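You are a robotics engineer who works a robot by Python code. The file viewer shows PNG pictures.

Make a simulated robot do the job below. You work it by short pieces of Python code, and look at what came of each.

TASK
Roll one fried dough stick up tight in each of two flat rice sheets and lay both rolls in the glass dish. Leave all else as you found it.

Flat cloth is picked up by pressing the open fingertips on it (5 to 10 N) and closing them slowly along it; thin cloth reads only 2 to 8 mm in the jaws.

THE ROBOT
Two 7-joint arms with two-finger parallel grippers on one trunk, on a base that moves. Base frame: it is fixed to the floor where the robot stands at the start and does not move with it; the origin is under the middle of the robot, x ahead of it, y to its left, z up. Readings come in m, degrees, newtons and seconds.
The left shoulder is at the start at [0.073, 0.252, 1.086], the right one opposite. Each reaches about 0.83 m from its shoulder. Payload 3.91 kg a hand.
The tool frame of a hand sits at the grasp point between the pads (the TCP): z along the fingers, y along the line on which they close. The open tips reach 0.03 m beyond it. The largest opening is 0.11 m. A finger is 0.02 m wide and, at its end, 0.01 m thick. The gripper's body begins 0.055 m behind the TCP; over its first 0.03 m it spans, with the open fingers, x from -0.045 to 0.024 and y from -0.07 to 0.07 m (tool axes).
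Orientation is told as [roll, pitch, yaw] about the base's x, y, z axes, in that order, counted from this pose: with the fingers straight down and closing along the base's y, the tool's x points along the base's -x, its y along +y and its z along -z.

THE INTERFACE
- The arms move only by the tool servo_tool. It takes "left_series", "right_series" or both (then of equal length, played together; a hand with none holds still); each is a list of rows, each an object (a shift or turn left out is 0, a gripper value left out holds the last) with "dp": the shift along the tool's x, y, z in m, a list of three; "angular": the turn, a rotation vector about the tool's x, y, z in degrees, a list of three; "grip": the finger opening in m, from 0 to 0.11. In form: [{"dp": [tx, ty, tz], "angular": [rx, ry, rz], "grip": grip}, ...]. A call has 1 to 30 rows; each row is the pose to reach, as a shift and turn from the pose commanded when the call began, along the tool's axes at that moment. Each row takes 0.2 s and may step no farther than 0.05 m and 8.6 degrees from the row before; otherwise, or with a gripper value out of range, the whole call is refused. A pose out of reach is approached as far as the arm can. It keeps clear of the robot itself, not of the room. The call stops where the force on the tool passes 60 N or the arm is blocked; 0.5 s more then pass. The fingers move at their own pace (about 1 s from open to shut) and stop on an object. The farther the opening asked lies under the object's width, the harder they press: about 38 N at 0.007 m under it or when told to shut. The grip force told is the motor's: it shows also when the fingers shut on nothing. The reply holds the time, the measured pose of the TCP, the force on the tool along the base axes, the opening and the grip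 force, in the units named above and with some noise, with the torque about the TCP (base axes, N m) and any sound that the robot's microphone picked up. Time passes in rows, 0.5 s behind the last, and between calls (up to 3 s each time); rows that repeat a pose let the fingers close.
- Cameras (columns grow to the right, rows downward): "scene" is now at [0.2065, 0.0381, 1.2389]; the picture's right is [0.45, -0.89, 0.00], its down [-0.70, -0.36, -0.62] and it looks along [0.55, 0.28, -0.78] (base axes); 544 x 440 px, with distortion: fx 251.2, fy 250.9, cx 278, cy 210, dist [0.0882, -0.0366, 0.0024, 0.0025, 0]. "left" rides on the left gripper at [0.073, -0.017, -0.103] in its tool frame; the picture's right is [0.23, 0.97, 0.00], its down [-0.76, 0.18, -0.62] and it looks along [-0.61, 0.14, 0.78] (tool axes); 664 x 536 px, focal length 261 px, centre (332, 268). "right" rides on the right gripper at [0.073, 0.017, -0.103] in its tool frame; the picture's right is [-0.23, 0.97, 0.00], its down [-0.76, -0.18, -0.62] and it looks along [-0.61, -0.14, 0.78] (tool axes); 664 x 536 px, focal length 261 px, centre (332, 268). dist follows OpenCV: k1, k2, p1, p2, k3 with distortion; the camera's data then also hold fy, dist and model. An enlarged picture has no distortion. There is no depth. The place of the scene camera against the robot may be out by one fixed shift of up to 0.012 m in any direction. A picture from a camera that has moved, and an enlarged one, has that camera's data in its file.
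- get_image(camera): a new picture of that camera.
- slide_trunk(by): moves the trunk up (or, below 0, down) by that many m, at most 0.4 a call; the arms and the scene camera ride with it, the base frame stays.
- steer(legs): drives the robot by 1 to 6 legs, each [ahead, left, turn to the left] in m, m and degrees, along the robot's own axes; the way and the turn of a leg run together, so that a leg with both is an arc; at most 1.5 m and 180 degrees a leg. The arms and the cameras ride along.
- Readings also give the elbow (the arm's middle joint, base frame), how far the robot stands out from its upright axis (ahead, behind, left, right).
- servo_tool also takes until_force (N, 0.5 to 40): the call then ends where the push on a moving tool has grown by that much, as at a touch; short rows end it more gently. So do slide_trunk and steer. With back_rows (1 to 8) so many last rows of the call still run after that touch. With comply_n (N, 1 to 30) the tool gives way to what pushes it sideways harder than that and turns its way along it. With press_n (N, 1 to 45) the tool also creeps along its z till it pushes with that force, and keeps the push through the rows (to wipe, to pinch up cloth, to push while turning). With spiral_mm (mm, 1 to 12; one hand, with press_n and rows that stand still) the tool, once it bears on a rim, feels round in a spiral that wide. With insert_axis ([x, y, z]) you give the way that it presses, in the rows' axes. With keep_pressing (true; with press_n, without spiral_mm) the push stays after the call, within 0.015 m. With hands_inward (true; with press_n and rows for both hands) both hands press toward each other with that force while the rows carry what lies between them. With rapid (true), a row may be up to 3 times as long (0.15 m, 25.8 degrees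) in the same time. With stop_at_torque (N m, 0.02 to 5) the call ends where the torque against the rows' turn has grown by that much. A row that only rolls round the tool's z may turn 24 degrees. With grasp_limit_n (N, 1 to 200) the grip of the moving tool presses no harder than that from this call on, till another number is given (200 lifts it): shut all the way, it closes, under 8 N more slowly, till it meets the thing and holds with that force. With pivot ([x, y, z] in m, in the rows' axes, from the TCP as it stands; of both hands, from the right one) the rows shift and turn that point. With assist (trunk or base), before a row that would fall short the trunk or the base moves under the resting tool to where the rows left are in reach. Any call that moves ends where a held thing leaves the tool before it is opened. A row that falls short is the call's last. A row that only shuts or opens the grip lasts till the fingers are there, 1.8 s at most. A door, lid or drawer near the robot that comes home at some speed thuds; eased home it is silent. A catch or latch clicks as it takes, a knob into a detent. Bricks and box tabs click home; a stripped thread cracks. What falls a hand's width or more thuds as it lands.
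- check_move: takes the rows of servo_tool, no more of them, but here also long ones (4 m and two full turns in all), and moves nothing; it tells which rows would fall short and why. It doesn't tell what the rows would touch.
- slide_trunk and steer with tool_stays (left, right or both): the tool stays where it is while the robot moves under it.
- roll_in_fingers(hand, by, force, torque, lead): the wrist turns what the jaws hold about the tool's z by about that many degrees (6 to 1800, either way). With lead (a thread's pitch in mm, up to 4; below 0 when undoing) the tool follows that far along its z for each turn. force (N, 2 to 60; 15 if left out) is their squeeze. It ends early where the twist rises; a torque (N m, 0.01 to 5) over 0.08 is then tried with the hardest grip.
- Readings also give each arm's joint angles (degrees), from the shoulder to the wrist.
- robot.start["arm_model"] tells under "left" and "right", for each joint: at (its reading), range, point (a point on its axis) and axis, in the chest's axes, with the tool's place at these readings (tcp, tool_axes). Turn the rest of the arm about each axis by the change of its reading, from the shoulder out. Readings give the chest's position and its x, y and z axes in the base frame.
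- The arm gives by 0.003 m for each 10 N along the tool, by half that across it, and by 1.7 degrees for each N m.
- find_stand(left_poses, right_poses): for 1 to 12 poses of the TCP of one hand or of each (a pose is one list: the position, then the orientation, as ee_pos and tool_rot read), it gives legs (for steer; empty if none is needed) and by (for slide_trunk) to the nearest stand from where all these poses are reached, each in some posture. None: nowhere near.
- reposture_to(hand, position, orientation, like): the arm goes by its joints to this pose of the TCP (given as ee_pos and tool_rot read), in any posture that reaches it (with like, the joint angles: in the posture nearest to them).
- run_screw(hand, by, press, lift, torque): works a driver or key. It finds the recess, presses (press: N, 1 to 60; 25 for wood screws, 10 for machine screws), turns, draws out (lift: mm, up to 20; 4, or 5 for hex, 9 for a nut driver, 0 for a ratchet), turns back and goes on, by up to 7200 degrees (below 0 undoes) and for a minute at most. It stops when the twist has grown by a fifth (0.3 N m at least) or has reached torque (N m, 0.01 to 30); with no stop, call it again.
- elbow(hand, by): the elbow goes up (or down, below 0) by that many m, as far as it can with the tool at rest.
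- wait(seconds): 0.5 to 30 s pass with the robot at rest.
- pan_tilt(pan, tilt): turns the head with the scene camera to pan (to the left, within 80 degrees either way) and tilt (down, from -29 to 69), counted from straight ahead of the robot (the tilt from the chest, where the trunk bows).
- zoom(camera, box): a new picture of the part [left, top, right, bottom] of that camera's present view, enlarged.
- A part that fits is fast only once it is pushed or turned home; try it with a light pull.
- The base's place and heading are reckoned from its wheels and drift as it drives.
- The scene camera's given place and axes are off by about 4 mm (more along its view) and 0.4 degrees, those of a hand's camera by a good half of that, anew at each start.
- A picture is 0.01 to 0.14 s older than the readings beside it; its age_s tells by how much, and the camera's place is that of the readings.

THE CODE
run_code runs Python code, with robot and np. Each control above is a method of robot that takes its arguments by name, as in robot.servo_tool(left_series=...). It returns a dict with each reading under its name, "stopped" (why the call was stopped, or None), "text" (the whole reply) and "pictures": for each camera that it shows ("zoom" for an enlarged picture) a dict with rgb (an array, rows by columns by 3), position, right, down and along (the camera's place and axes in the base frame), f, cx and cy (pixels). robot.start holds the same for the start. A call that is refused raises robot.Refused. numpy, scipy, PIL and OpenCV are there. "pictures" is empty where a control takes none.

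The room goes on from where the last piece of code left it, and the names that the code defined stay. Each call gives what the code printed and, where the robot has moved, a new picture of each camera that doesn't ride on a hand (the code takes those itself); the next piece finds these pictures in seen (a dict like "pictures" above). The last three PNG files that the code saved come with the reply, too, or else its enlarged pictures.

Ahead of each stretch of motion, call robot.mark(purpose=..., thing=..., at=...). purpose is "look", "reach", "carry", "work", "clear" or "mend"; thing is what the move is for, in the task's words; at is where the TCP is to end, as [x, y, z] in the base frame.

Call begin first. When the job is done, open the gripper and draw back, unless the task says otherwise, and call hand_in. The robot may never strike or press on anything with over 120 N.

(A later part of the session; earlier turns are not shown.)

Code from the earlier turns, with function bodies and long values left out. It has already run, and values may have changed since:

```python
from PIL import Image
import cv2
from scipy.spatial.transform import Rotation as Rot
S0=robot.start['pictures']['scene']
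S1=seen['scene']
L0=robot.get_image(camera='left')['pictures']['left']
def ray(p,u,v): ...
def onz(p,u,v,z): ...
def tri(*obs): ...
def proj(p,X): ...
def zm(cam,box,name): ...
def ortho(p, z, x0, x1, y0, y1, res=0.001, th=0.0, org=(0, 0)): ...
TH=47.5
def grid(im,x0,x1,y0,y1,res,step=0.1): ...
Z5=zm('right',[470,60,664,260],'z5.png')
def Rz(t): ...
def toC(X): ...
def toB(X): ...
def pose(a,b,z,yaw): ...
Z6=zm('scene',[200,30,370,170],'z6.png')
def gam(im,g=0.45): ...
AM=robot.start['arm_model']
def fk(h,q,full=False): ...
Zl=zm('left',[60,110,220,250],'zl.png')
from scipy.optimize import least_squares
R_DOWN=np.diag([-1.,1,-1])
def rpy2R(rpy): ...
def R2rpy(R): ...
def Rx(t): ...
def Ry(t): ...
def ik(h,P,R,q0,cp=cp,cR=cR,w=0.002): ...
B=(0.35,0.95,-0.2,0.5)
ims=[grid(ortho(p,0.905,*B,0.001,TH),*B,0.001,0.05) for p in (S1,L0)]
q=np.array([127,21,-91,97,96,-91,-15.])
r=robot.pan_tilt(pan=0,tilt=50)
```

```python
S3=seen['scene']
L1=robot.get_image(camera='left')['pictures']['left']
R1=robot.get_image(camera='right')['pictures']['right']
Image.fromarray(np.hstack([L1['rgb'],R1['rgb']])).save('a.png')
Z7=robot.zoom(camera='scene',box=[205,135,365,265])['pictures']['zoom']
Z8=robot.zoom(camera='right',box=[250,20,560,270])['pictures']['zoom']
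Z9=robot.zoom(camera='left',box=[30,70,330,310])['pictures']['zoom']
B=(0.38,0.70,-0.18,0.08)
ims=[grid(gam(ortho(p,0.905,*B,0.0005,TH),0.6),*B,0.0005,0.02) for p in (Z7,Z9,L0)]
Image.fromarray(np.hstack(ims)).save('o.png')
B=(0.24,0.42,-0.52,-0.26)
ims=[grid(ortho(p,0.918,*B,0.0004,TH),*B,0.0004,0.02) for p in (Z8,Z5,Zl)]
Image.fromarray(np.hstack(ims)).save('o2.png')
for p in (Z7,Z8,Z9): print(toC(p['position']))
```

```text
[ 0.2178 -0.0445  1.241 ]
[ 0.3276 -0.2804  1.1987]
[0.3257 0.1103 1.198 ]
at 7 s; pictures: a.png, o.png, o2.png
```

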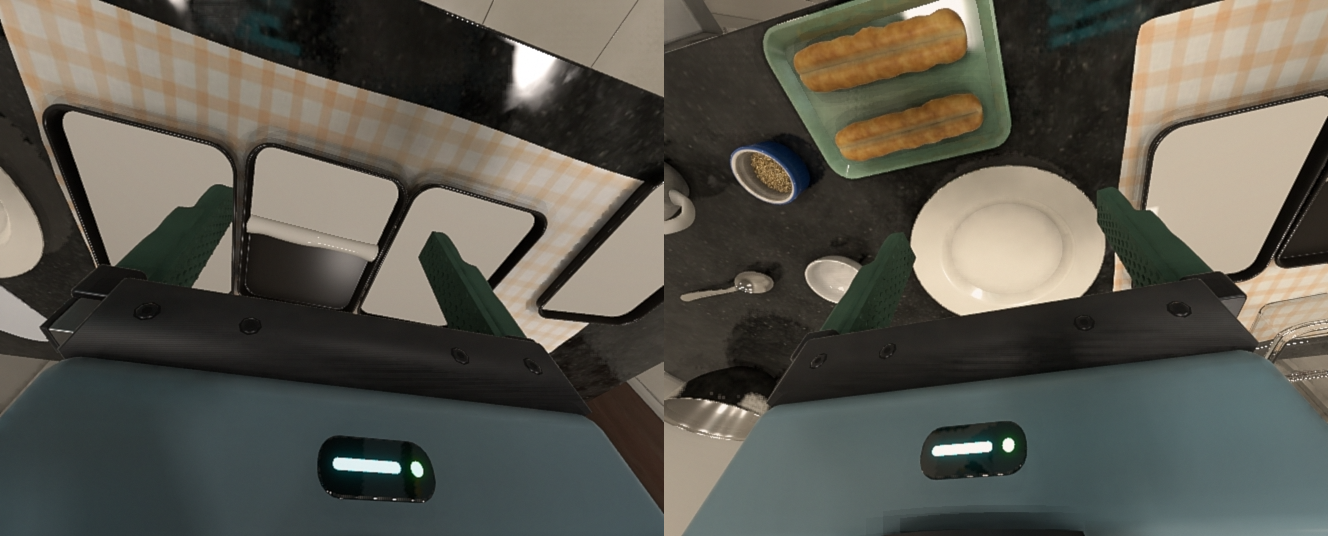

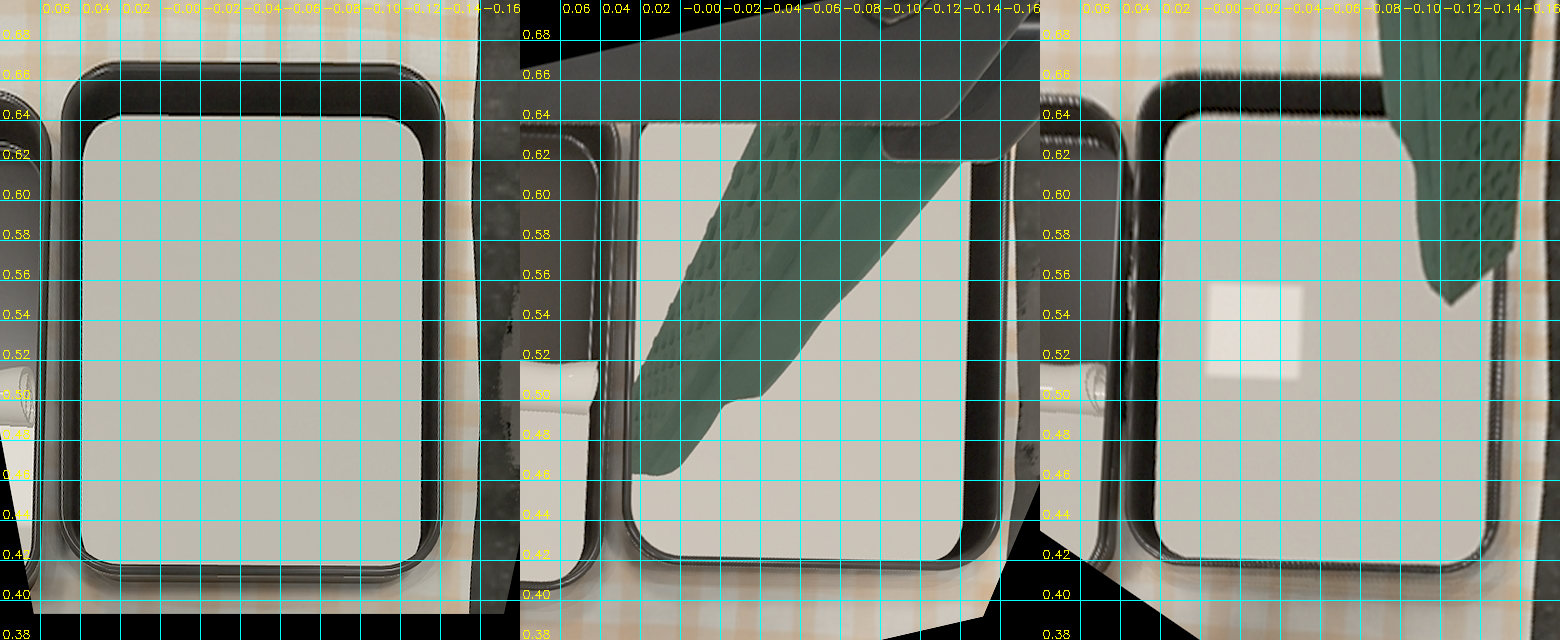

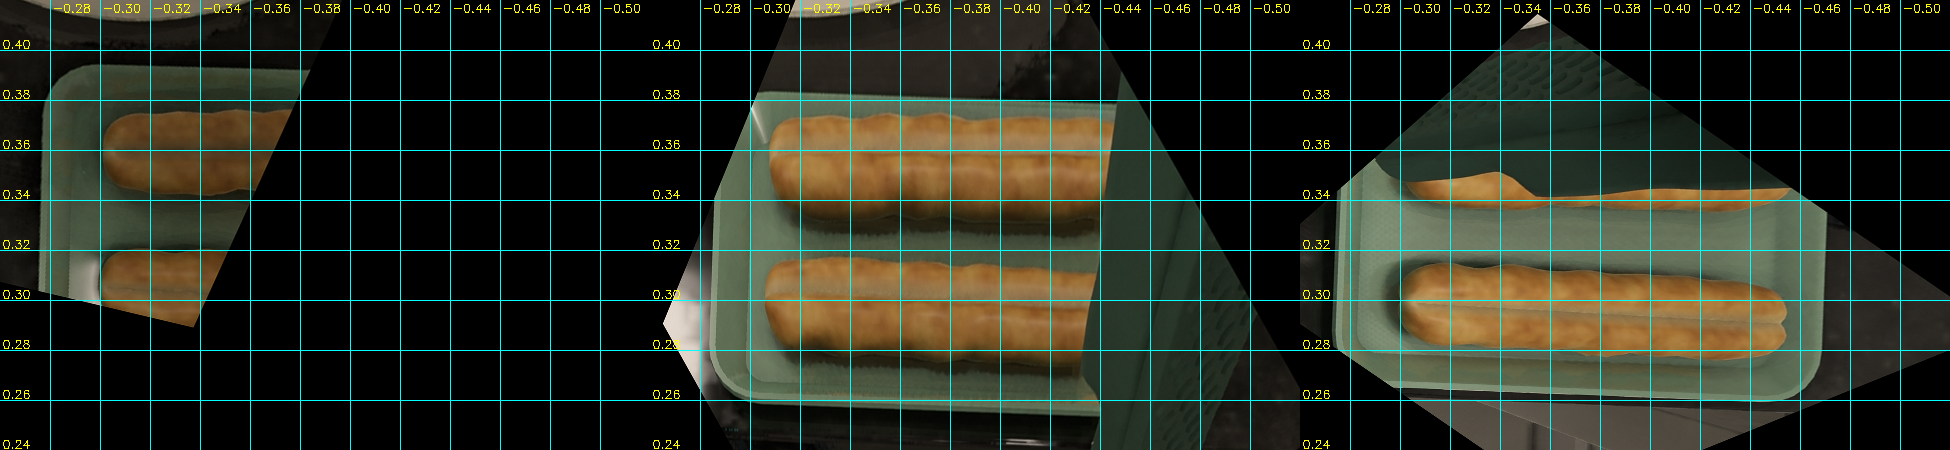

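```python
st=robot.wait(seconds=0.5)
def tool(st,h): return np.array(st[h+'_ee_pos']),rpy2R(st[h+'_tool_rot'])
def tipbox(st,h,sg):
    P,R=tool(st,h);g=st[h+'_finger_gap']/2
    c=[[x,sg*y,0.03] for x,y in ((-.01,g),(.01,g),(.01,g+.01),(-.01,g+.01))]
    return np.array(c)@R.T+P
def drawtips(p,st,hs=('left','right')):
    im=gam(p['rgb'],0.7).copy()
    for h in hs:
        for sg in (1,-1):
            X=tipbox(st,h,sg)
            if ((X-p['position'])@p['along']).min()<0.02: continue
            uv=proj(p,X)
            if np.abs(uv).max()<5000: cv2.polylines(im,[np.round(uv*16).astype(np.int32)],True,(255,0,0),1,cv2.LINE_AA,4)
    return im
def Z(cam,box): return robot.zoom(camera=cam,box=[int(b) for b in box])['pictures']['zoom']
T1=Z('scene',[95,140,186,214]);T2=Z('scene',[440,135,531,209])
Image.fromarray(np.hstack([drawtips(T1,st),drawtips(T2,st)])).save('a.png')
T3=Z('left',[160,150,271,240]);T4=Z('left',[390,200,501,290]);T5=Z('right',[170,200,281,290]);T6=Z('right',[400,150,511,240])
Image.fromarray(np.vstack([np.hstack([drawtips(T3,st),drawtips(T4,st)]),np.hstack([drawtips(T5,st),drawtips(T6,st)])])).save('b.png')
st0=st
```

```text
at 7 s; pictures: scene, a.png, b.png
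```

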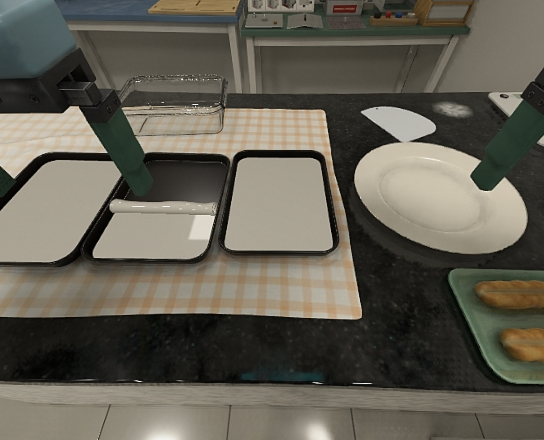

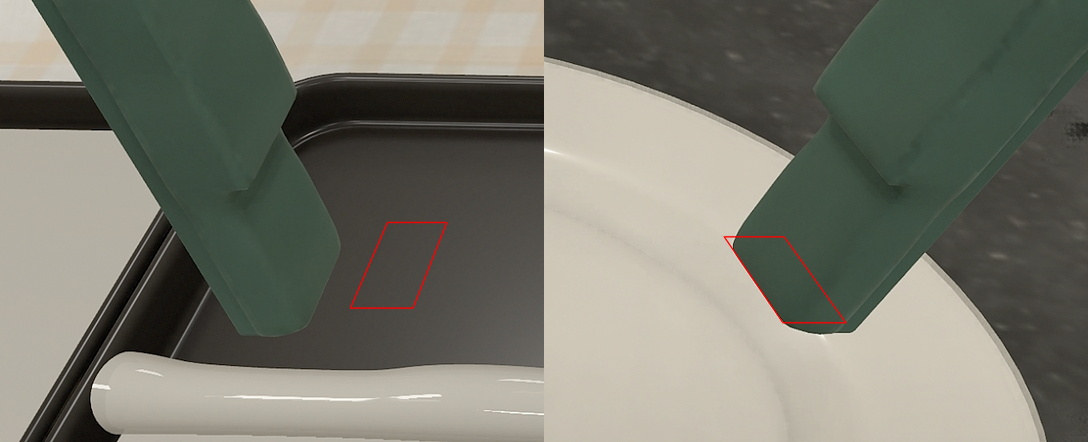

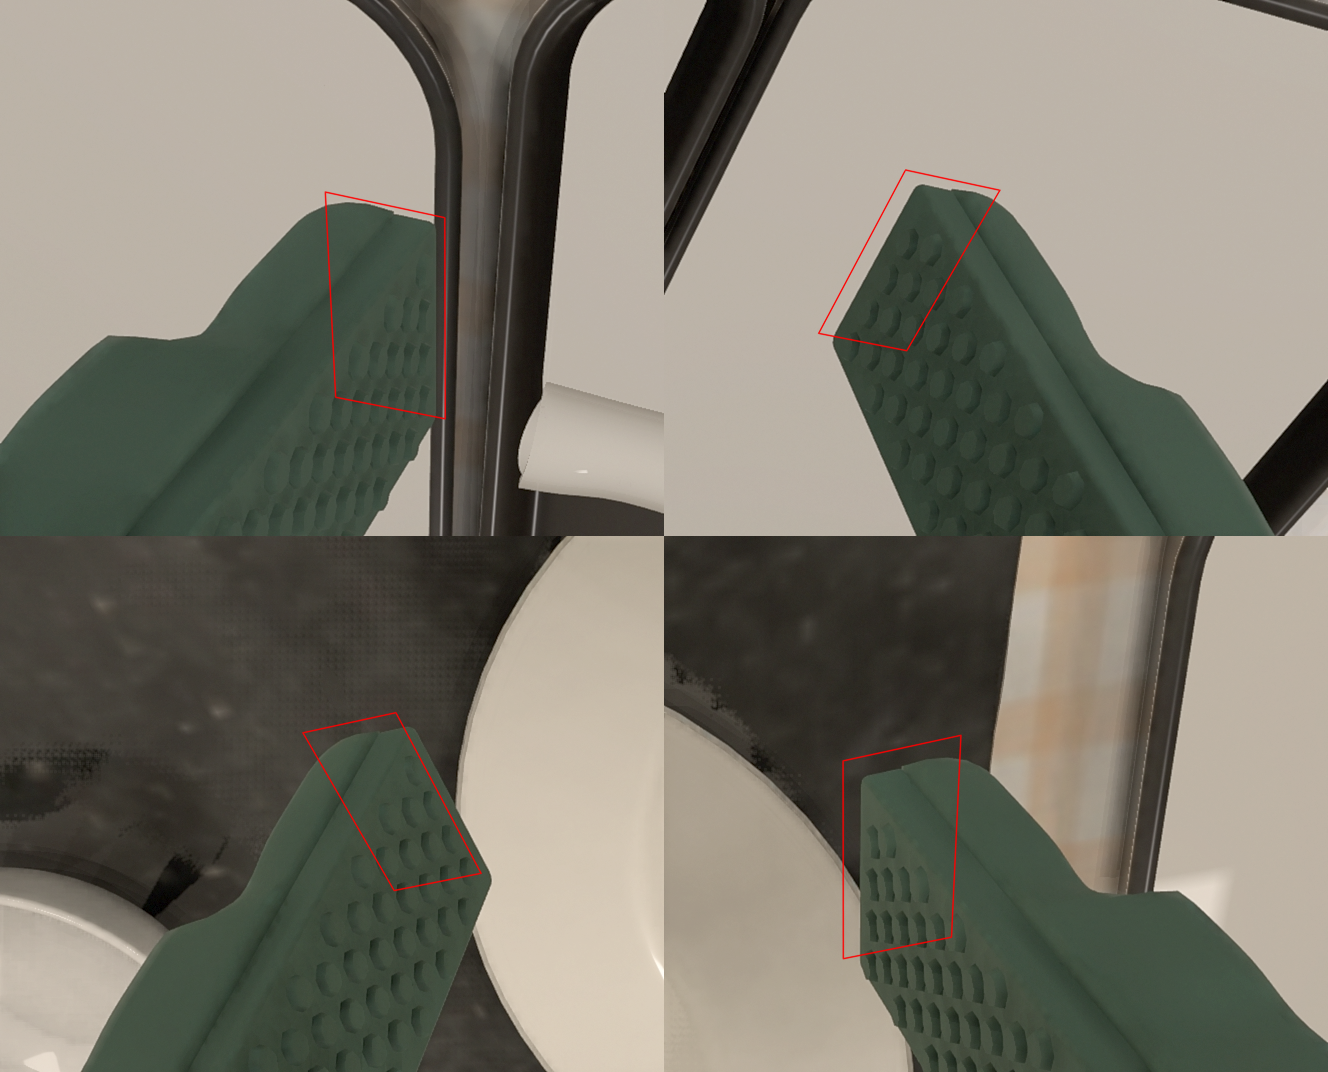

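```python
def multi(cam,boxes): return [Z(cam,b) for b in boxes]
sc=multi('scene',[[0,200,200,362],[150,200,380,386],[200,90,400,252],[340,120,544,285]])
lc=multi('left',[[0,0,250,202],[170,30,420,232],[380,80,630,282]])
rc=multi('right',[[414,0,664,202],[414,130,664,332],[60,0,360,242]])
def dense(pa,pb,z,B,res=0.0007,w=44,mx=34,thr=0.75):
    A=ortho(pa,z,*B,res,TH);Bm=ortho(pb,z,*B,res,TH)
    def prep(I):
        I=I.astype(np.float32);v=(I.sum(2)>0)
        g=(I[...,0]-I[...,2])/(I.sum(2)+30)*300
        g2=np.log(I.sum(2)+30)*25
        return cv2.GaussianBlur(np.dstack([g,g2,g*0]),(0,0),1.2),v,I
    a,va,Ia=prep(A);b,vb,Ib=prep(Bm);out=[]
    for r in range(mx,a.shape[0]-w-mx,30):
        for c in range(mx,a.shape[1]-w-mx,30):
            if not va[r:r+w,c:c+w].all() or not vb[r-mx:r+w+mx,c-mx:c+w+mx].all(): continue
            t=a[r:r+w,c:c+w]
            I=Ia[r:r+w,c:c+w]
            if I.sum(2).min()<250 or t[...,0].std()<3: continue
            m=cv2.matchTemplate(b[r-mx:r+w+mx,c-mx:c+w+mx],t,cv2.TM_CCOEFF_NORMED)
            out.append((r+w/2-.5,c+w/2-.5,m))
    return out
B=(0.30,0.86,-0.2,0.5)
def mosaic(ps,z,B,res):
    M=None
    for p in ps:
        o=ortho(p,z,*B,res,TH)
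        M=o if M is None else np.where((cv2.erode((o.sum(2)>0).astype(np.uint8),np.ones((5,5)))>0)[...,None],o,M)
    return M
B=(0.28,0.48,-0.2,0.4)
Image.fromarray(np.vstack([grid(mosaic(ps,0.90,B,0.0005),*B,0.0005,0.05) for ps in (sc,lc,rc)])).save('o.png')
```

```text
at 7 s; pictures: o.png
```

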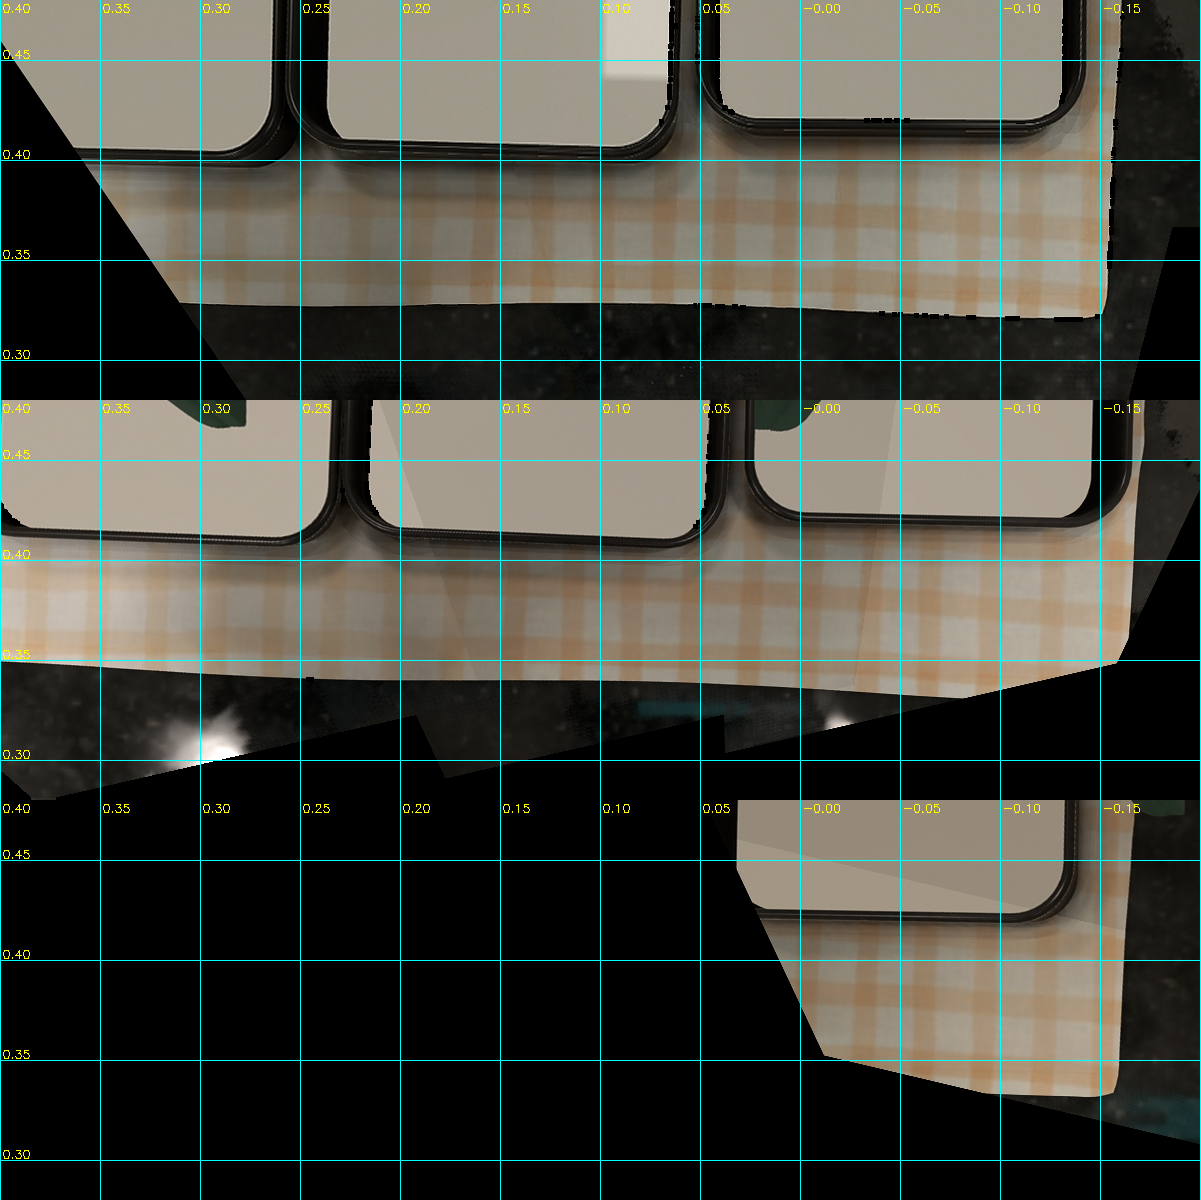

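```python
def corr(p,d):
    q=dict(p);C=np.stack([p['right'],p['down'],p['along']],1)
    q['position']=np.array(p['position'])+C@d[:3]
    C2=C@Rot.from_rotvec(d[3:]).as_matrix();q['right'],q['down'],q['along']=C2.T
    return q
d0=np.array([0.0104,-0.0045,0.0139,0,0,0])
def matches(pa,pb,pa_c,z,B,res=0.0007,w=50,mx=14):
    A=ortho(pa_c,z,*B,res,TH);Bm=ortho(pb,z,*B,res,TH);out=[]
    def prep(I):
        I=I.astype(np.float32);return cv2.GaussianBlur((I[...,0]-I[...,2])/(I.sum(2)+30)*300,(0,0),1.2),I.sum(2)
    a,sa=prep(A);b,sb=prep(Bm)
    for r in range(mx,a.shape[0]-w-mx,20):
        for c in range(mx,a.shape[1]-w-mx,30):
            if sa[r:r+w,c:c+w].min()<200 or sb[r-mx:r+w+mx,c-mx:c+w+mx].min()<120: continue
            t=a[r:r+w,c:c+w]
            if t.std()<4: continue
            m=cv2.matchTemplate(b[r-mx:r+w+mx,c-mx:c+w+mx],t,cv2.TM_CCOEFF_NORMED)
            i,j=np.unravel_index(m.argmax(),m.shape)
            if m.max()<0.8 or min(i,j)==0 or max(i,j)==2*mx: continue
            X=lambda rr,cc: toB([B[1]-(rr+w/2-.5)*res,B[3]-(cc+w/2-.5)*res,z])
            out.append((pa,proj(pa_c,X(r,c))[0],pb,proj(pb,X(r+i-mx,c+j-mx))[0]))
    return out
M=[]
for pa in sc:
    for pb in lc+rc:
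        for B in ((0.32,0.43,-0.18,0.4),(0.66,0.85,-0.18,0.1)):
            M+=matches(pa,pb,corr(pa,d0),0.903,B)
print(len(M))
# fingertip pad edges seen in the scene zooms
tl=tipbox(st0,'left',-1);tr=tipbox(st0,'right',1)
obs=[(T1,(tl[1]+tl[2])/2,(272,336)),(T2,(tr[1]+tr[2])/2,(820-544,333))]
def res(d):
    r=[]
    for pa,ua,pb,ub in M:
        X=onz(pb,*ub,0.903);r+=list((onz(corr(pa,d),*ua,0.903)-X)[:2]/0.002/np.sqrt(max(len(M),10)/10))
    for p,X,uv in obs: r+=list((proj(corr(p,d),X)[0]-uv)/6)
    return np.r_[r,d[:3]/0.012,d[3:]/0.007]
s=least_squares(res,d0);DS=s.x;print(DS[:3],np.degrees(DS[3:]),np.round(s.fun[-10:],2),np.std(s.fun[:-10]))
def SC(p): return corr(p,DS)
B=(0.38,0.70,-0.18,0.08)
ims=[grid(gam(ortho(p,0.907,*B,0.0005,TH),0.6),*B,0.0005,0.02) for p in (SC(Z7),Z9,rc[1])]
Image.fromarray(np.hstack(ims)).save('o.png')
B=(0.24,0.42,-0.52,-0.26)
ims=[grid(ortho(p,0.917,*B,0.0004,TH),*B,0.0004,0.02) for p in (rc[2],SC(sc[3]),SC(S3))]
Image.fromarray(np.hstack(ims)).save('o2.png')
```

```text
33
[ 0.0084 -0.0043  0.0147] [0.0857 0.3586 0.3815] [-0.72  0.09 -0.22  0.8   0.7  -0.36  1.22  0.21  0.89  0.95] 0.3006565642570701
at 7 s; pictures: o.png, o2.png
```

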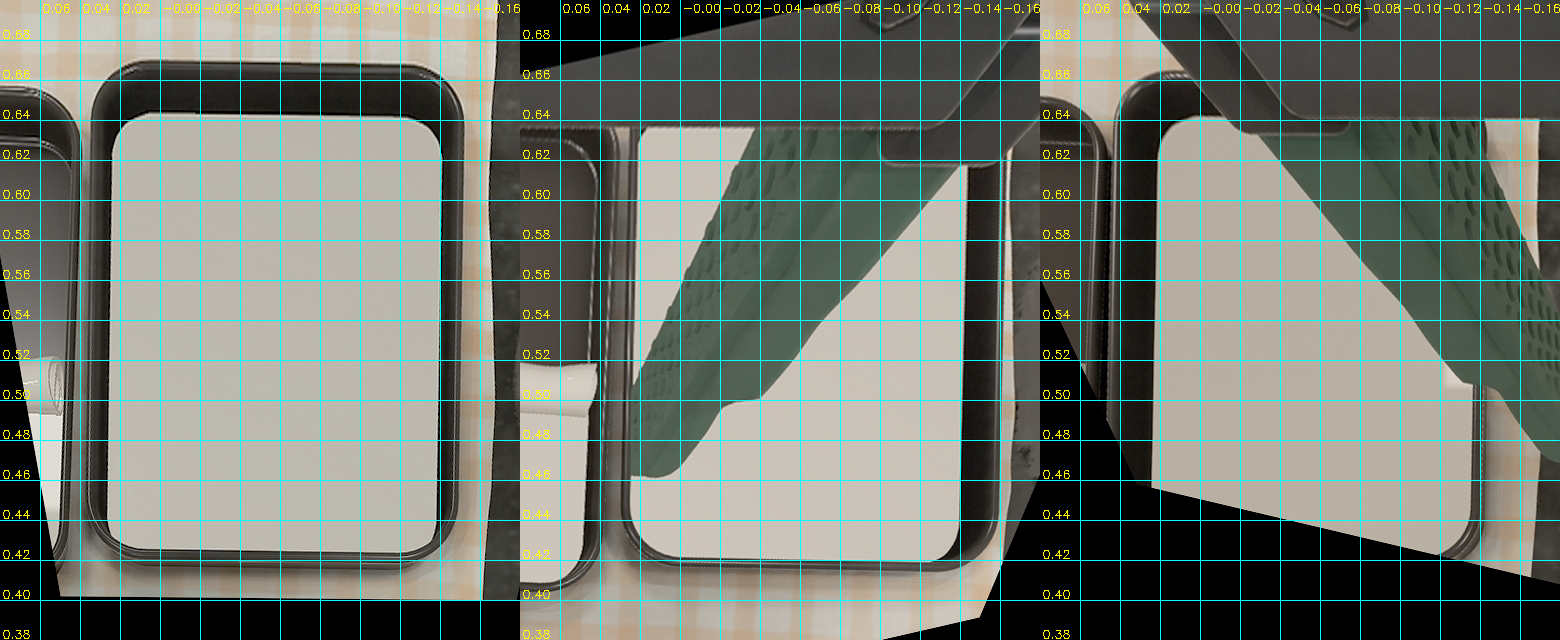

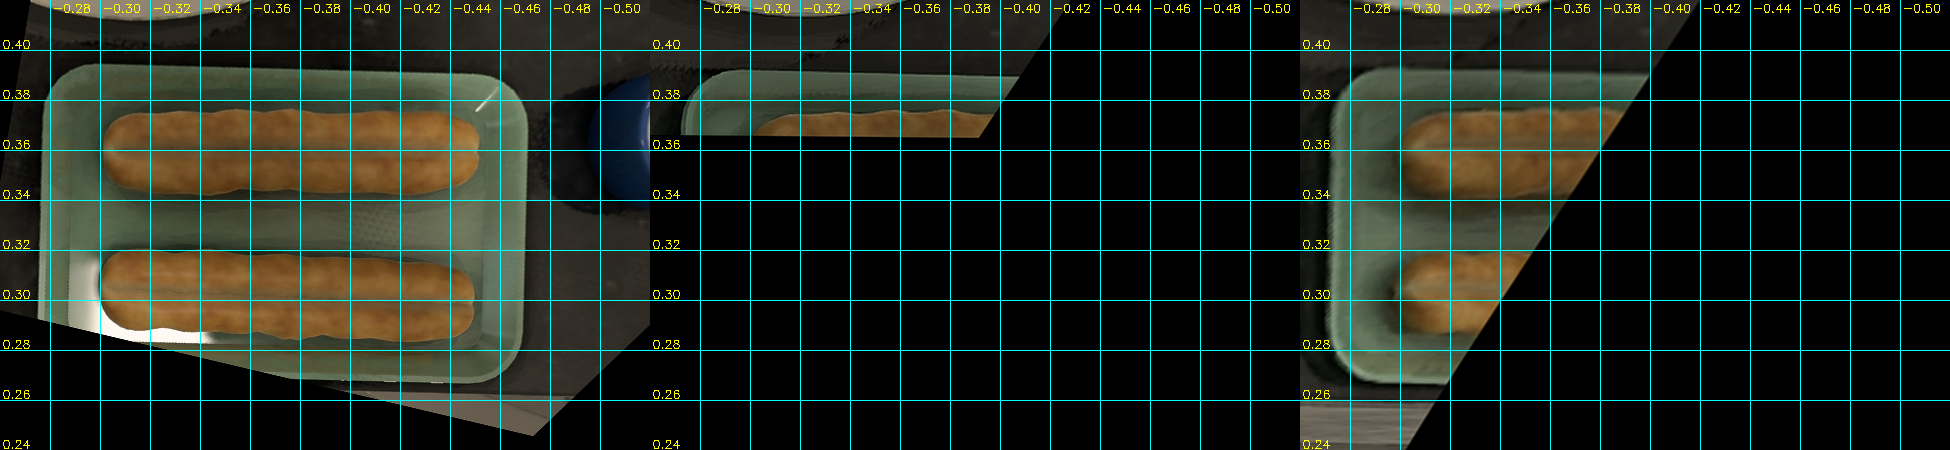

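```python
P1=Z('right',[170,70,360,190])
P2=Z('scene',[440,255,544,390])
B=(0.25,0.41,-0.42,-0.26)
ims=[grid(gam(ortho(p,0.905,*B,0.00025,TH),0.7),*B,0.00025,0.01) for p in (P1,SC(P2),Z5)]
Image.fromarray(np.hstack(ims)).save('o.png')
ims=[gam(ortho(p,0.905,*B,0.00025,TH),0.7) for p in (rc[2],SC(P2),Z5)]
Image.fromarray(np.hstack(ims)).save('o2.png')
for p in (P1,SC(P2),Z5): print(toC(p['position']))
```

```text
[ 0.3276 -0.2804  1.1987]
[ 0.2305 -0.0529  1.2325]
[ 0.0481 -0.4003  1.1981]
at 7 s; pictures: o.png, o2.png
```

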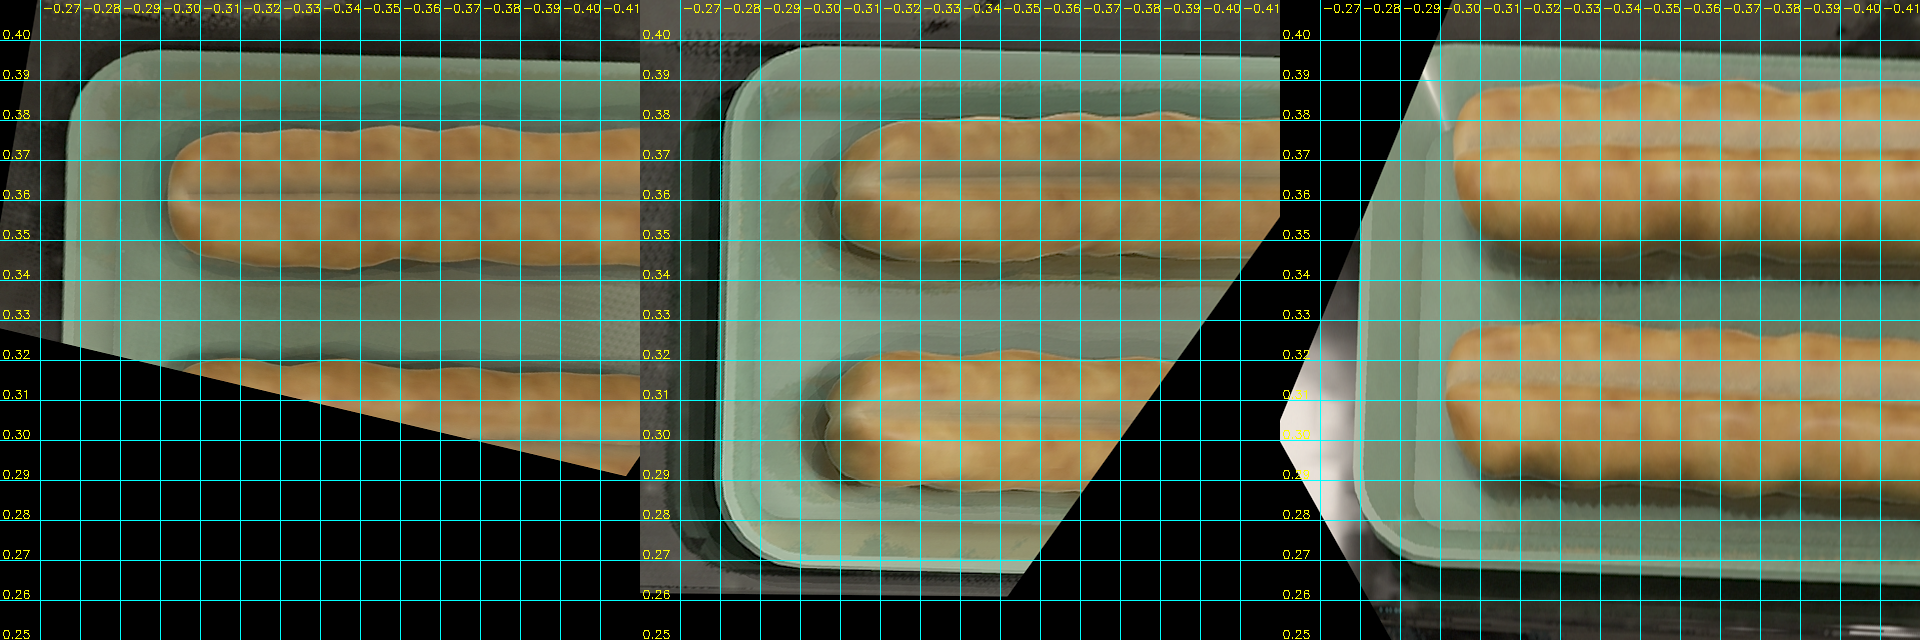

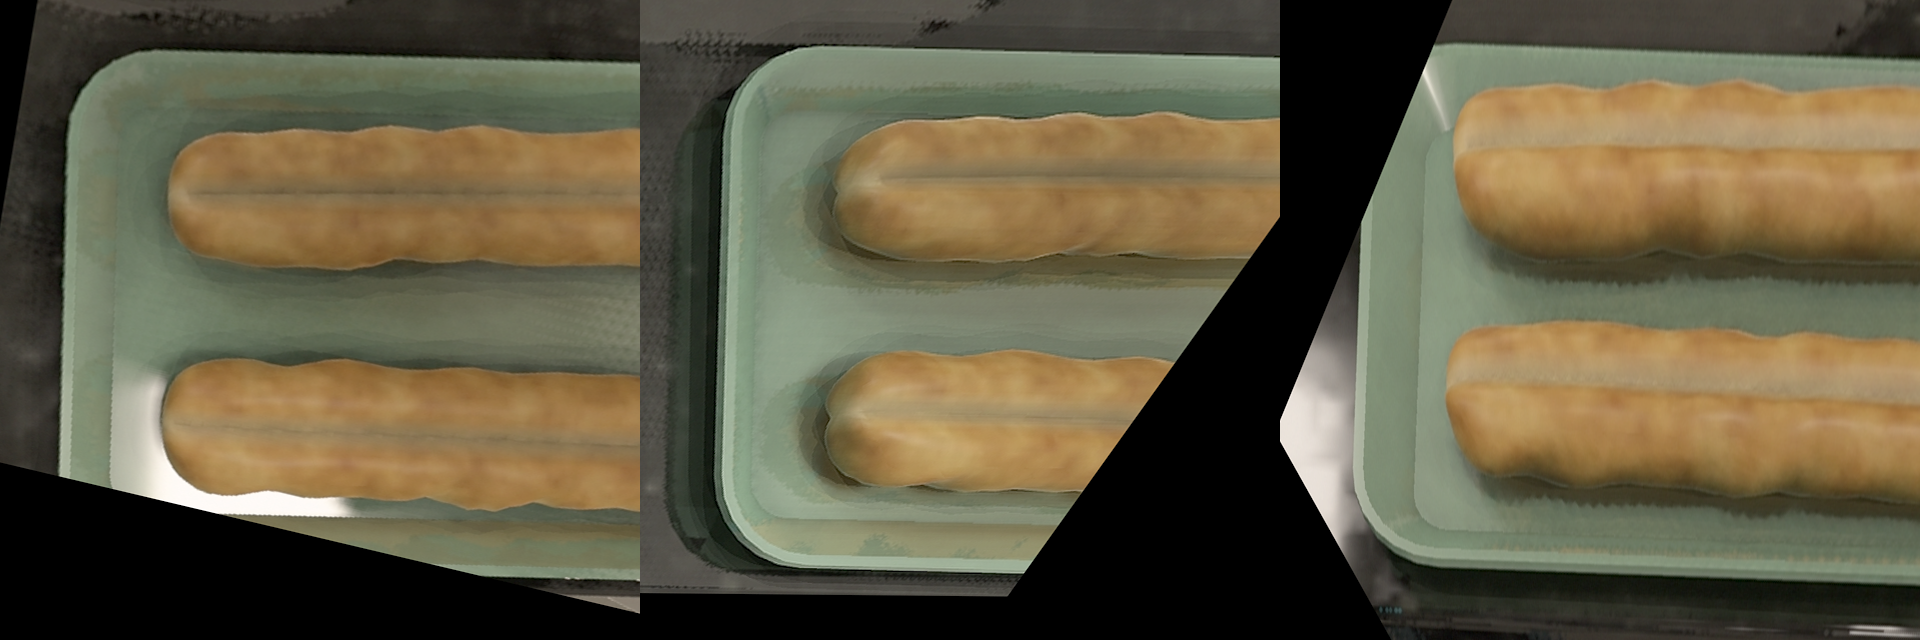

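```python
from scipy.interpolate import CubicSpline, PchipInterpolator
CMD={}
def Rc(yaw=0,tilt=0,roll=0):   # counter frame; tilt>0: hand's body leans away from the robot; roll>0: body leans to the right
    return Ry(tilt)@Rx(roll)@Rz(yaw)@R_DOWN
def sync(r,hs=('left','right')):
    for h in hs:
        P,R=tool(r,h);CMD[h]=(toC(P),Rz(-TH)@R,CMD[h][2] if h in CMD else 0.11)
sync(st0)
def rows(h,poses):
    P0,R0,_=CMD[h];out=[]
    for P,R,g in poses:
        d={'dp':[float(x) for x in R0.T@(np.array(P)-P0)],'angular':[float(x) for x in Rot.from_matrix(R0.T@R).as_rotvec(degrees=True)]}
        if g is not None: d['grip']=float(np.clip(g,0,0.11))
        out.append(d)
    return out
def ease(n,e0=True,e1=True):
    t=np.linspace(0,1,401);v=np.ones_like(t)
    if e0: v*=np.clip(t/0.25,0.03,1)
    if e1: v*=np.clip((1-t)/0.3,0.03,1)
    s=np.r_[0,np.cumsum(v[1:]+v[:-1])];s/=s[-1]
    return np.interp(np.arange(1,n+1)/n,t,s)
def path(h,wps,n,ts=None,start=None,**k):
    P0,R0,g0=start or CMD[h];W=[(P0,R0,g0)]
    for P,R,g in wps: W.append((np.array(P,float),W[-1][1] if R is None else R,W[-1][2] if g is None else g))
    V=np.array([np.r_[P,Rot.from_matrix(R0.T@R).as_rotvec(),g] for P,R,g in W])
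    if ts is None:
        d=np.maximum(np.linalg.norm(np.diff(V[:,:3],axis=0),axis=1),np.linalg.norm(np.diff(V[:,3:6],axis=0),axis=1)*0.25)+1e-4
        ts=np.r_[0,np.cumsum(d)]
    ts=np.array(ts,float);ts=ts/ts[-1]
    X=PchipInterpolator(ts,V)(ease(n,**k));same=np.ptp(V[:,6])<1e-9
    return [(x[:3],R0@Rot.from_rotvec(x[3:6]).as_matrix(),None if same else x[6]) for x in X]
def show(r,hs=('left','right')):
    print('t',r['time'],'stopped:',r['stopped'],[l for l in r['text'].split('\n') if not any(l.startswith(x) for x in ('time','left_','right_','trunk','robot x','stands','chest','head'))])
    for h in hs:
        P,R=tool(r,h)
        print(' ',h,'P',toC(P),'tip',toC(P+0.03*R[:,2]),'z',toC(R[:,2]),'F',np.round(toC(r[h+'_wrist_force']),1),'T',np.round(toC(r[h+'_ft_torque']),2),'gap',r[h+'_finger_gap'],r[h+'_grip_force'],'q',np.round(r[h+'_joint angles']))
def go(left=None,right=None,quiet=False,**kw):
    global last
    a={};P={'left':left,'right':right};hs=[h for h in P if P[h] is not None]
    for h in hs: a[h+'_series']=rows(h,P[h])
    r=robot.servo_tool(**a,**kw);last=r
    for h in hs:
        gs=[g for _,_,g in P[h] if g is not None]
        CMD[h]=(np.array(P[h][-1][0]),P[h][-1][1],gs[-1] if gs else CMD[h][2])
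    if r['stopped'] or 'press_n' in kw or 'comply_n' in kw: sync(r,hs)
    if not quiet: show(r,hs)
    return r
def chk(left=None,right=None):
    a={h+'_series':rows(h,p) for h,p in (('left',left),('right',right)) if p is not None}
    print(robot.check_move(**a)['text'])
chk(right=[([0.359,-0.376,1.0],Rc(90),0.042),([0.359,-0.376,0.941],Rc(90),None),([0.359,-0.376,1.0],Rc(90),None),([0.557,-0.0585,1.0],Rc(90),None),([0.557,-0.0585,0.943],Rc(90),None)])
```

```text
right hand would fall short: row 4, 5 (row 4: joint 2 at its end (1 is at the shoulder); short by 0.137 m and 0.0 degrees; another posture of the arm reaches the last pose; with assist the robot looks for a place from which the rows are in reach)
at 7 s; pictures: scene
```

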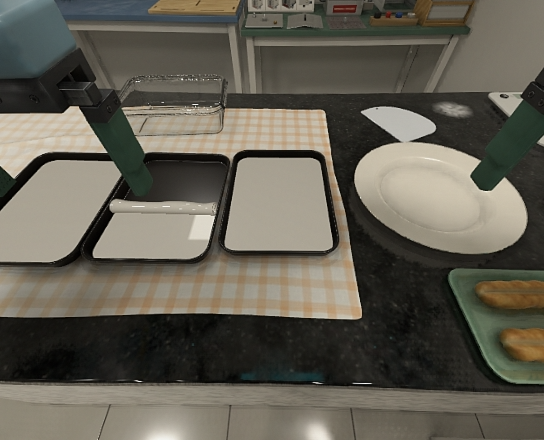

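```python
def chest(r): return toC(r['chest position']),Rz(-TH)@np.array(r['chest axes']).T
cpC,cRC=chest(st0)
qt,e1,e2,el=ik('right',[0.359,-0.376,1.04],Rc(90),np.array([135,78,-83,134,108,-101,-30.]),cpC,cRC);print(qt,e1,e2,el)
q0=np.array(st0['right_joint angles'])
for t in np.linspace(0,1,9):
    P,T,pts,_=fk('right',q0+(qt-q0)*t,True);print(round(t,2),cRC@P+cpC,cRC@T[:,2],cRC@pts[3]+cpC)
B=(0.1,0.7,-0.95,-0.25)
Image.fromarray(grid(ortho(R1,0.93,*B,0.001,TH),*B,0.001,0.05)).save('o.png')
print('kettle',[toC(x) if i==0 else x for i,x in enumerate(tri((S0,514,145),(R1,30,212)))])
```

```text
[ 139.2006   74.263   -80.5482  129.1345  111.8209 -107.4497  -31.3813] 1.0397682980462876e-06 0.00031028077194227753 [ 0.1844 -0.6088  1.1272]
0.0 [ 0.4    -0.2969  1.095 ] [ 0.0008  0.0004 -1.    ] [ 0.1851 -0.5174  1.3095]
0.12 [ 0.3825 -0.3746  1.1115] [ 0.0584 -0.     -0.9983] [ 0.1192 -0.5524  1.295 ]
0.25 [ 0.357  -0.4299  1.1082] [ 0.0871  0.0507 -0.9949] [ 0.0694 -0.582   1.2584]
0.38 [ 0.3369 -0.4589  1.0889] [ 0.0955  0.1317 -0.9867] [ 0.043  -0.6051  1.2092]
0.5 [ 0.3291 -0.4631  1.0638] [ 0.0832  0.2126 -0.9736] [ 0.0424 -0.6208  1.1588]
0.62 [ 0.3327 -0.4481  1.0428] [ 0.0515  0.2606 -0.9641] [ 0.065  -0.6287  1.1185]
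0.75 [ 0.342  -0.4224  1.0317] [ 0.0125  0.2484 -0.9686] [ 0.1032 -0.629   1.0975]
0.88 [ 0.3518 -0.3955  1.0312] [-0.0114  0.1611 -0.9869] [ 0.1468 -0.622   1.1004]
1.0 [ 0.359 -0.376  1.04 ] [ 0.  0. -1.] [ 0.1844 -0.6088  1.1272]
kettle [array([ 0.3724, -0.6195,  0.9548]), [0.0077, 0.0077]]
at 7 s; pictures: o.png
```

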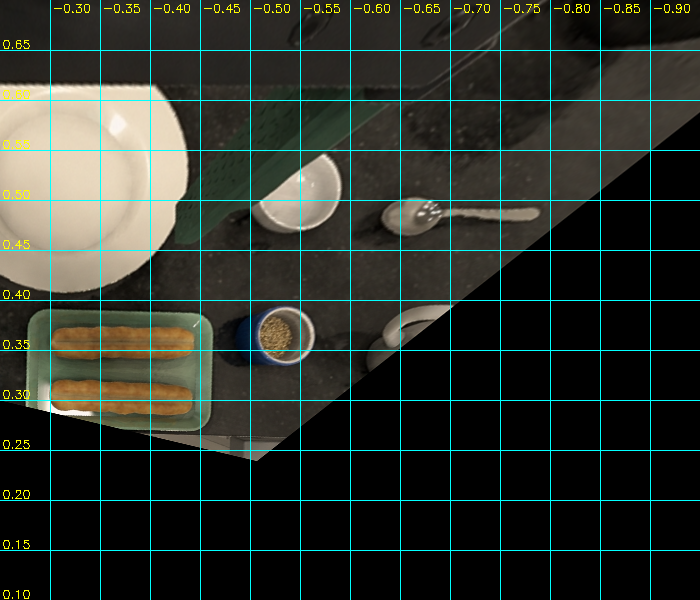

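```python
def Bp(P): return [float(x) for x in toB(P)]
def Bo(R): return [float(x) for x in R2rpy(Rz(TH)@R)]
robot.mark(purpose='reach',thing='fried dough stick',at=Bp([0.359,-0.376,0.941]))
r=robot.reposture_to(hand='right',position=Bp([0.359,-0.376,1.04]),orientation=Bo(Rc(90)),like=[float(x) for x in qt])
show(r,['right']);CMD['right']=(np.array([0.359,-0.376,1.04]),Rc(90),0.11)
P1=Z('right',[150,20,520,320])
B=(0.27,0.41,-0.47,-0.28)
Image.fromarray(np.hstack([grid(gam(ortho(p,0.915,*B,0.0003,TH),0.7),*B,0.0003,0.01) for p in (P1,rc[2])])).save('o.png')
Image.fromarray(P1['rgb']).save('a.png')
```

```text
t 13.2 stopped: None []
  right P [ 0.3598 -0.3759  1.0398] tip [ 0.3597 -0.3758  1.0098] z [-0.0035  0.0035 -1.    ] F [0.6 1.5 0.1] T [-0.03  0.   -0.03] gap 0.1102 0.0 q [ 140.   74.  -82.  129.  112. -107.  -32.]
at 13 s; pictures: scene, o.png, a.png
```

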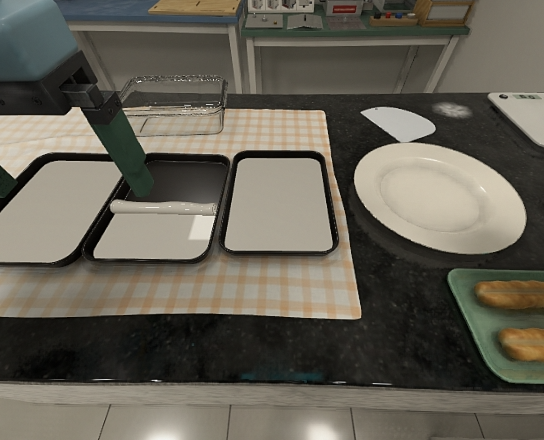

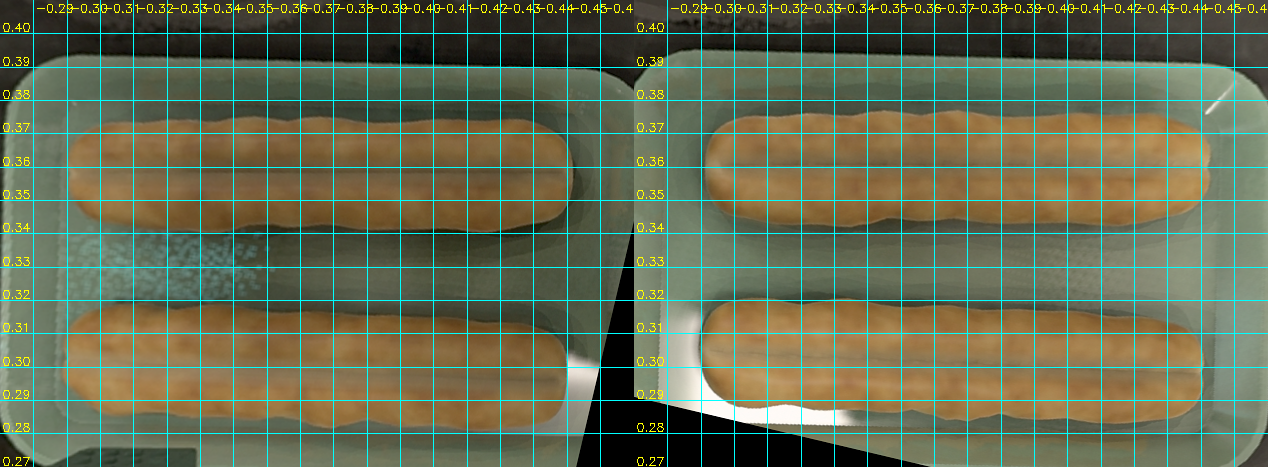

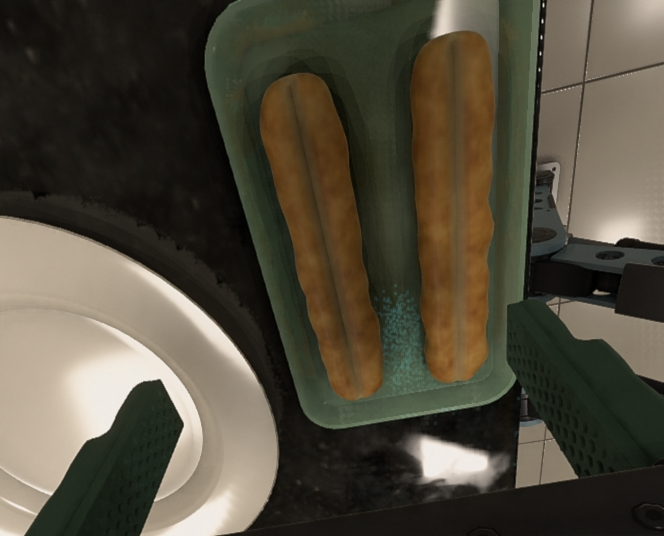

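```python
r=go(right=path('right',[([0.357,-0.376,0.975],None,0.043),([0.357,-0.376,0.948],None,0.043)],9))
if not r['stopped'] and abs(r['right_wrist_force'][2])<3:
    r=go(right=path('right',[([0.357,-0.376,0.9395],None,None)],4),until_force=2.5)
    P,R,_=CMD['right']
    r=go(right=[(P,R,0.0)],grasp_limit_n=8)
Image.fromarray(robot.get_image(camera='right')['pictures']['right']['rgb']).save('a.png')
```

```text
t 15.3 stopped: None ["right joints allow a turn about the tool's z of: [200.0, -140.0]"]
  right P [ 0.3575 -0.3768  0.9494] tip [ 0.3573 -0.3767  0.9194] z [-0.0052  0.0017 -1.    ] F [-0.6  0.   0.1] T [ 0.01  0.02 -0.04] gap 0.0426 0.1 q [132.  78. -91. 135.  99. -95. -33.]
t 17.1 stopped: stopped in row 4 (right hand): the force on the tool changed by as much as was asked; the commanded pose now lies on the row's line, as far along as the tool got ["right joints allow a turn about the tool's z of: [200.0, -140.0]", "stopped in row 4 (right hand): the force on the tool changed by as much as was asked; the commanded pose now lies on the row's line, as far along as the tool got"]
  right P [ 0.3575 -0.3766  0.9409] tip [ 0.3573 -0.3765  0.9109] z [-0.0052  0.0035 -1.    ] F [-0.5 -0.2  0. ] T [-0.03  0.02 -0.02] gap 0.043 0.0 q [131.  78. -91. 135.  98. -94. -33.]
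t 18.4 stopped: None ["right joints allow a turn about the tool's z of: [200.0, -140.0]"]
  right P [ 0.3575 -0.3766  0.941 ] tip [ 0.3574 -0.3765  0.911 ] z [-0.0052  0.0035 -1.    ] F [ 0.4 -0.9  1.1] T [-0.01  0.01 -0.01] gap 0.031 3.9 q [131.  78. -91. 135.  98. -94. -33.]
at 18 s; pictures: scene, a.png
```

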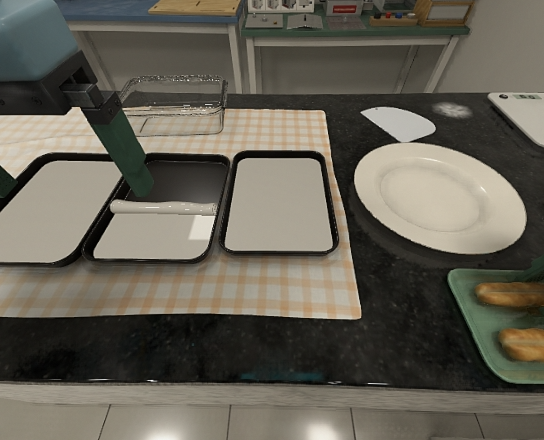

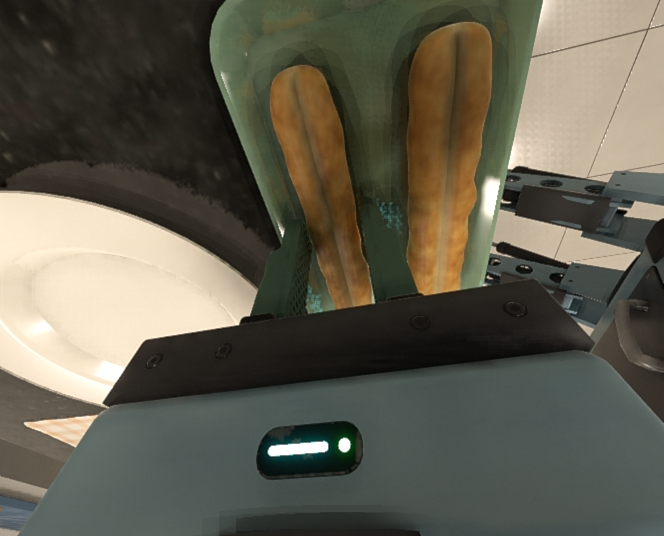

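```python
robot.mark(purpose='carry',thing='fried dough stick onto the flat rice sheet',at=Bp([0.557,-0.0585,0.944]))
p=path('right',[([0.359,-0.372,0.975],None,None),([0.40,-0.31,1.005],None,None),([0.52,-0.12,1.005],Rc(89.3),None),([0.555,-0.062,0.978],Rc(89.3),None),([0.557,-0.0585,0.955],Rc(89.3),None)],18)
r=go(right=p)
A=Z('scene',[205,135,365,265]);Bz=Z('right',[150,0,560,330])
Image.fromarray(A['rgb']).save('a.png');Image.fromarray(Bz['rgb']).save('b.png')
B=(0.48,0.68,-0.18,0.06)
Image.fromarray(np.hstack([grid(gam(ortho(p,z,*B,0.0004,TH),0.7),*B,0.0004,0.02) for p,z in ((SC(A),0.929),(Bz,0.929),(Bz,0.907))])).save('o.png')
```

```text
t 22.5 stopped: None ["right joints allow a turn about the tool's z of: [200.0, -140.0]"]
  right P [ 0.557  -0.0587  0.9537] tip [ 0.5571 -0.0588  0.9237] z [ 0.0017 -0.0018 -1.    ] F [-0.1  0.3  0.3] T [0.05 0.   0.01] gap 0.0283 6.6 q [129.  10. -92.  76.  98. -91. -24.]
at 22 s; pictures: scene, a.png, b.png, o.png
```

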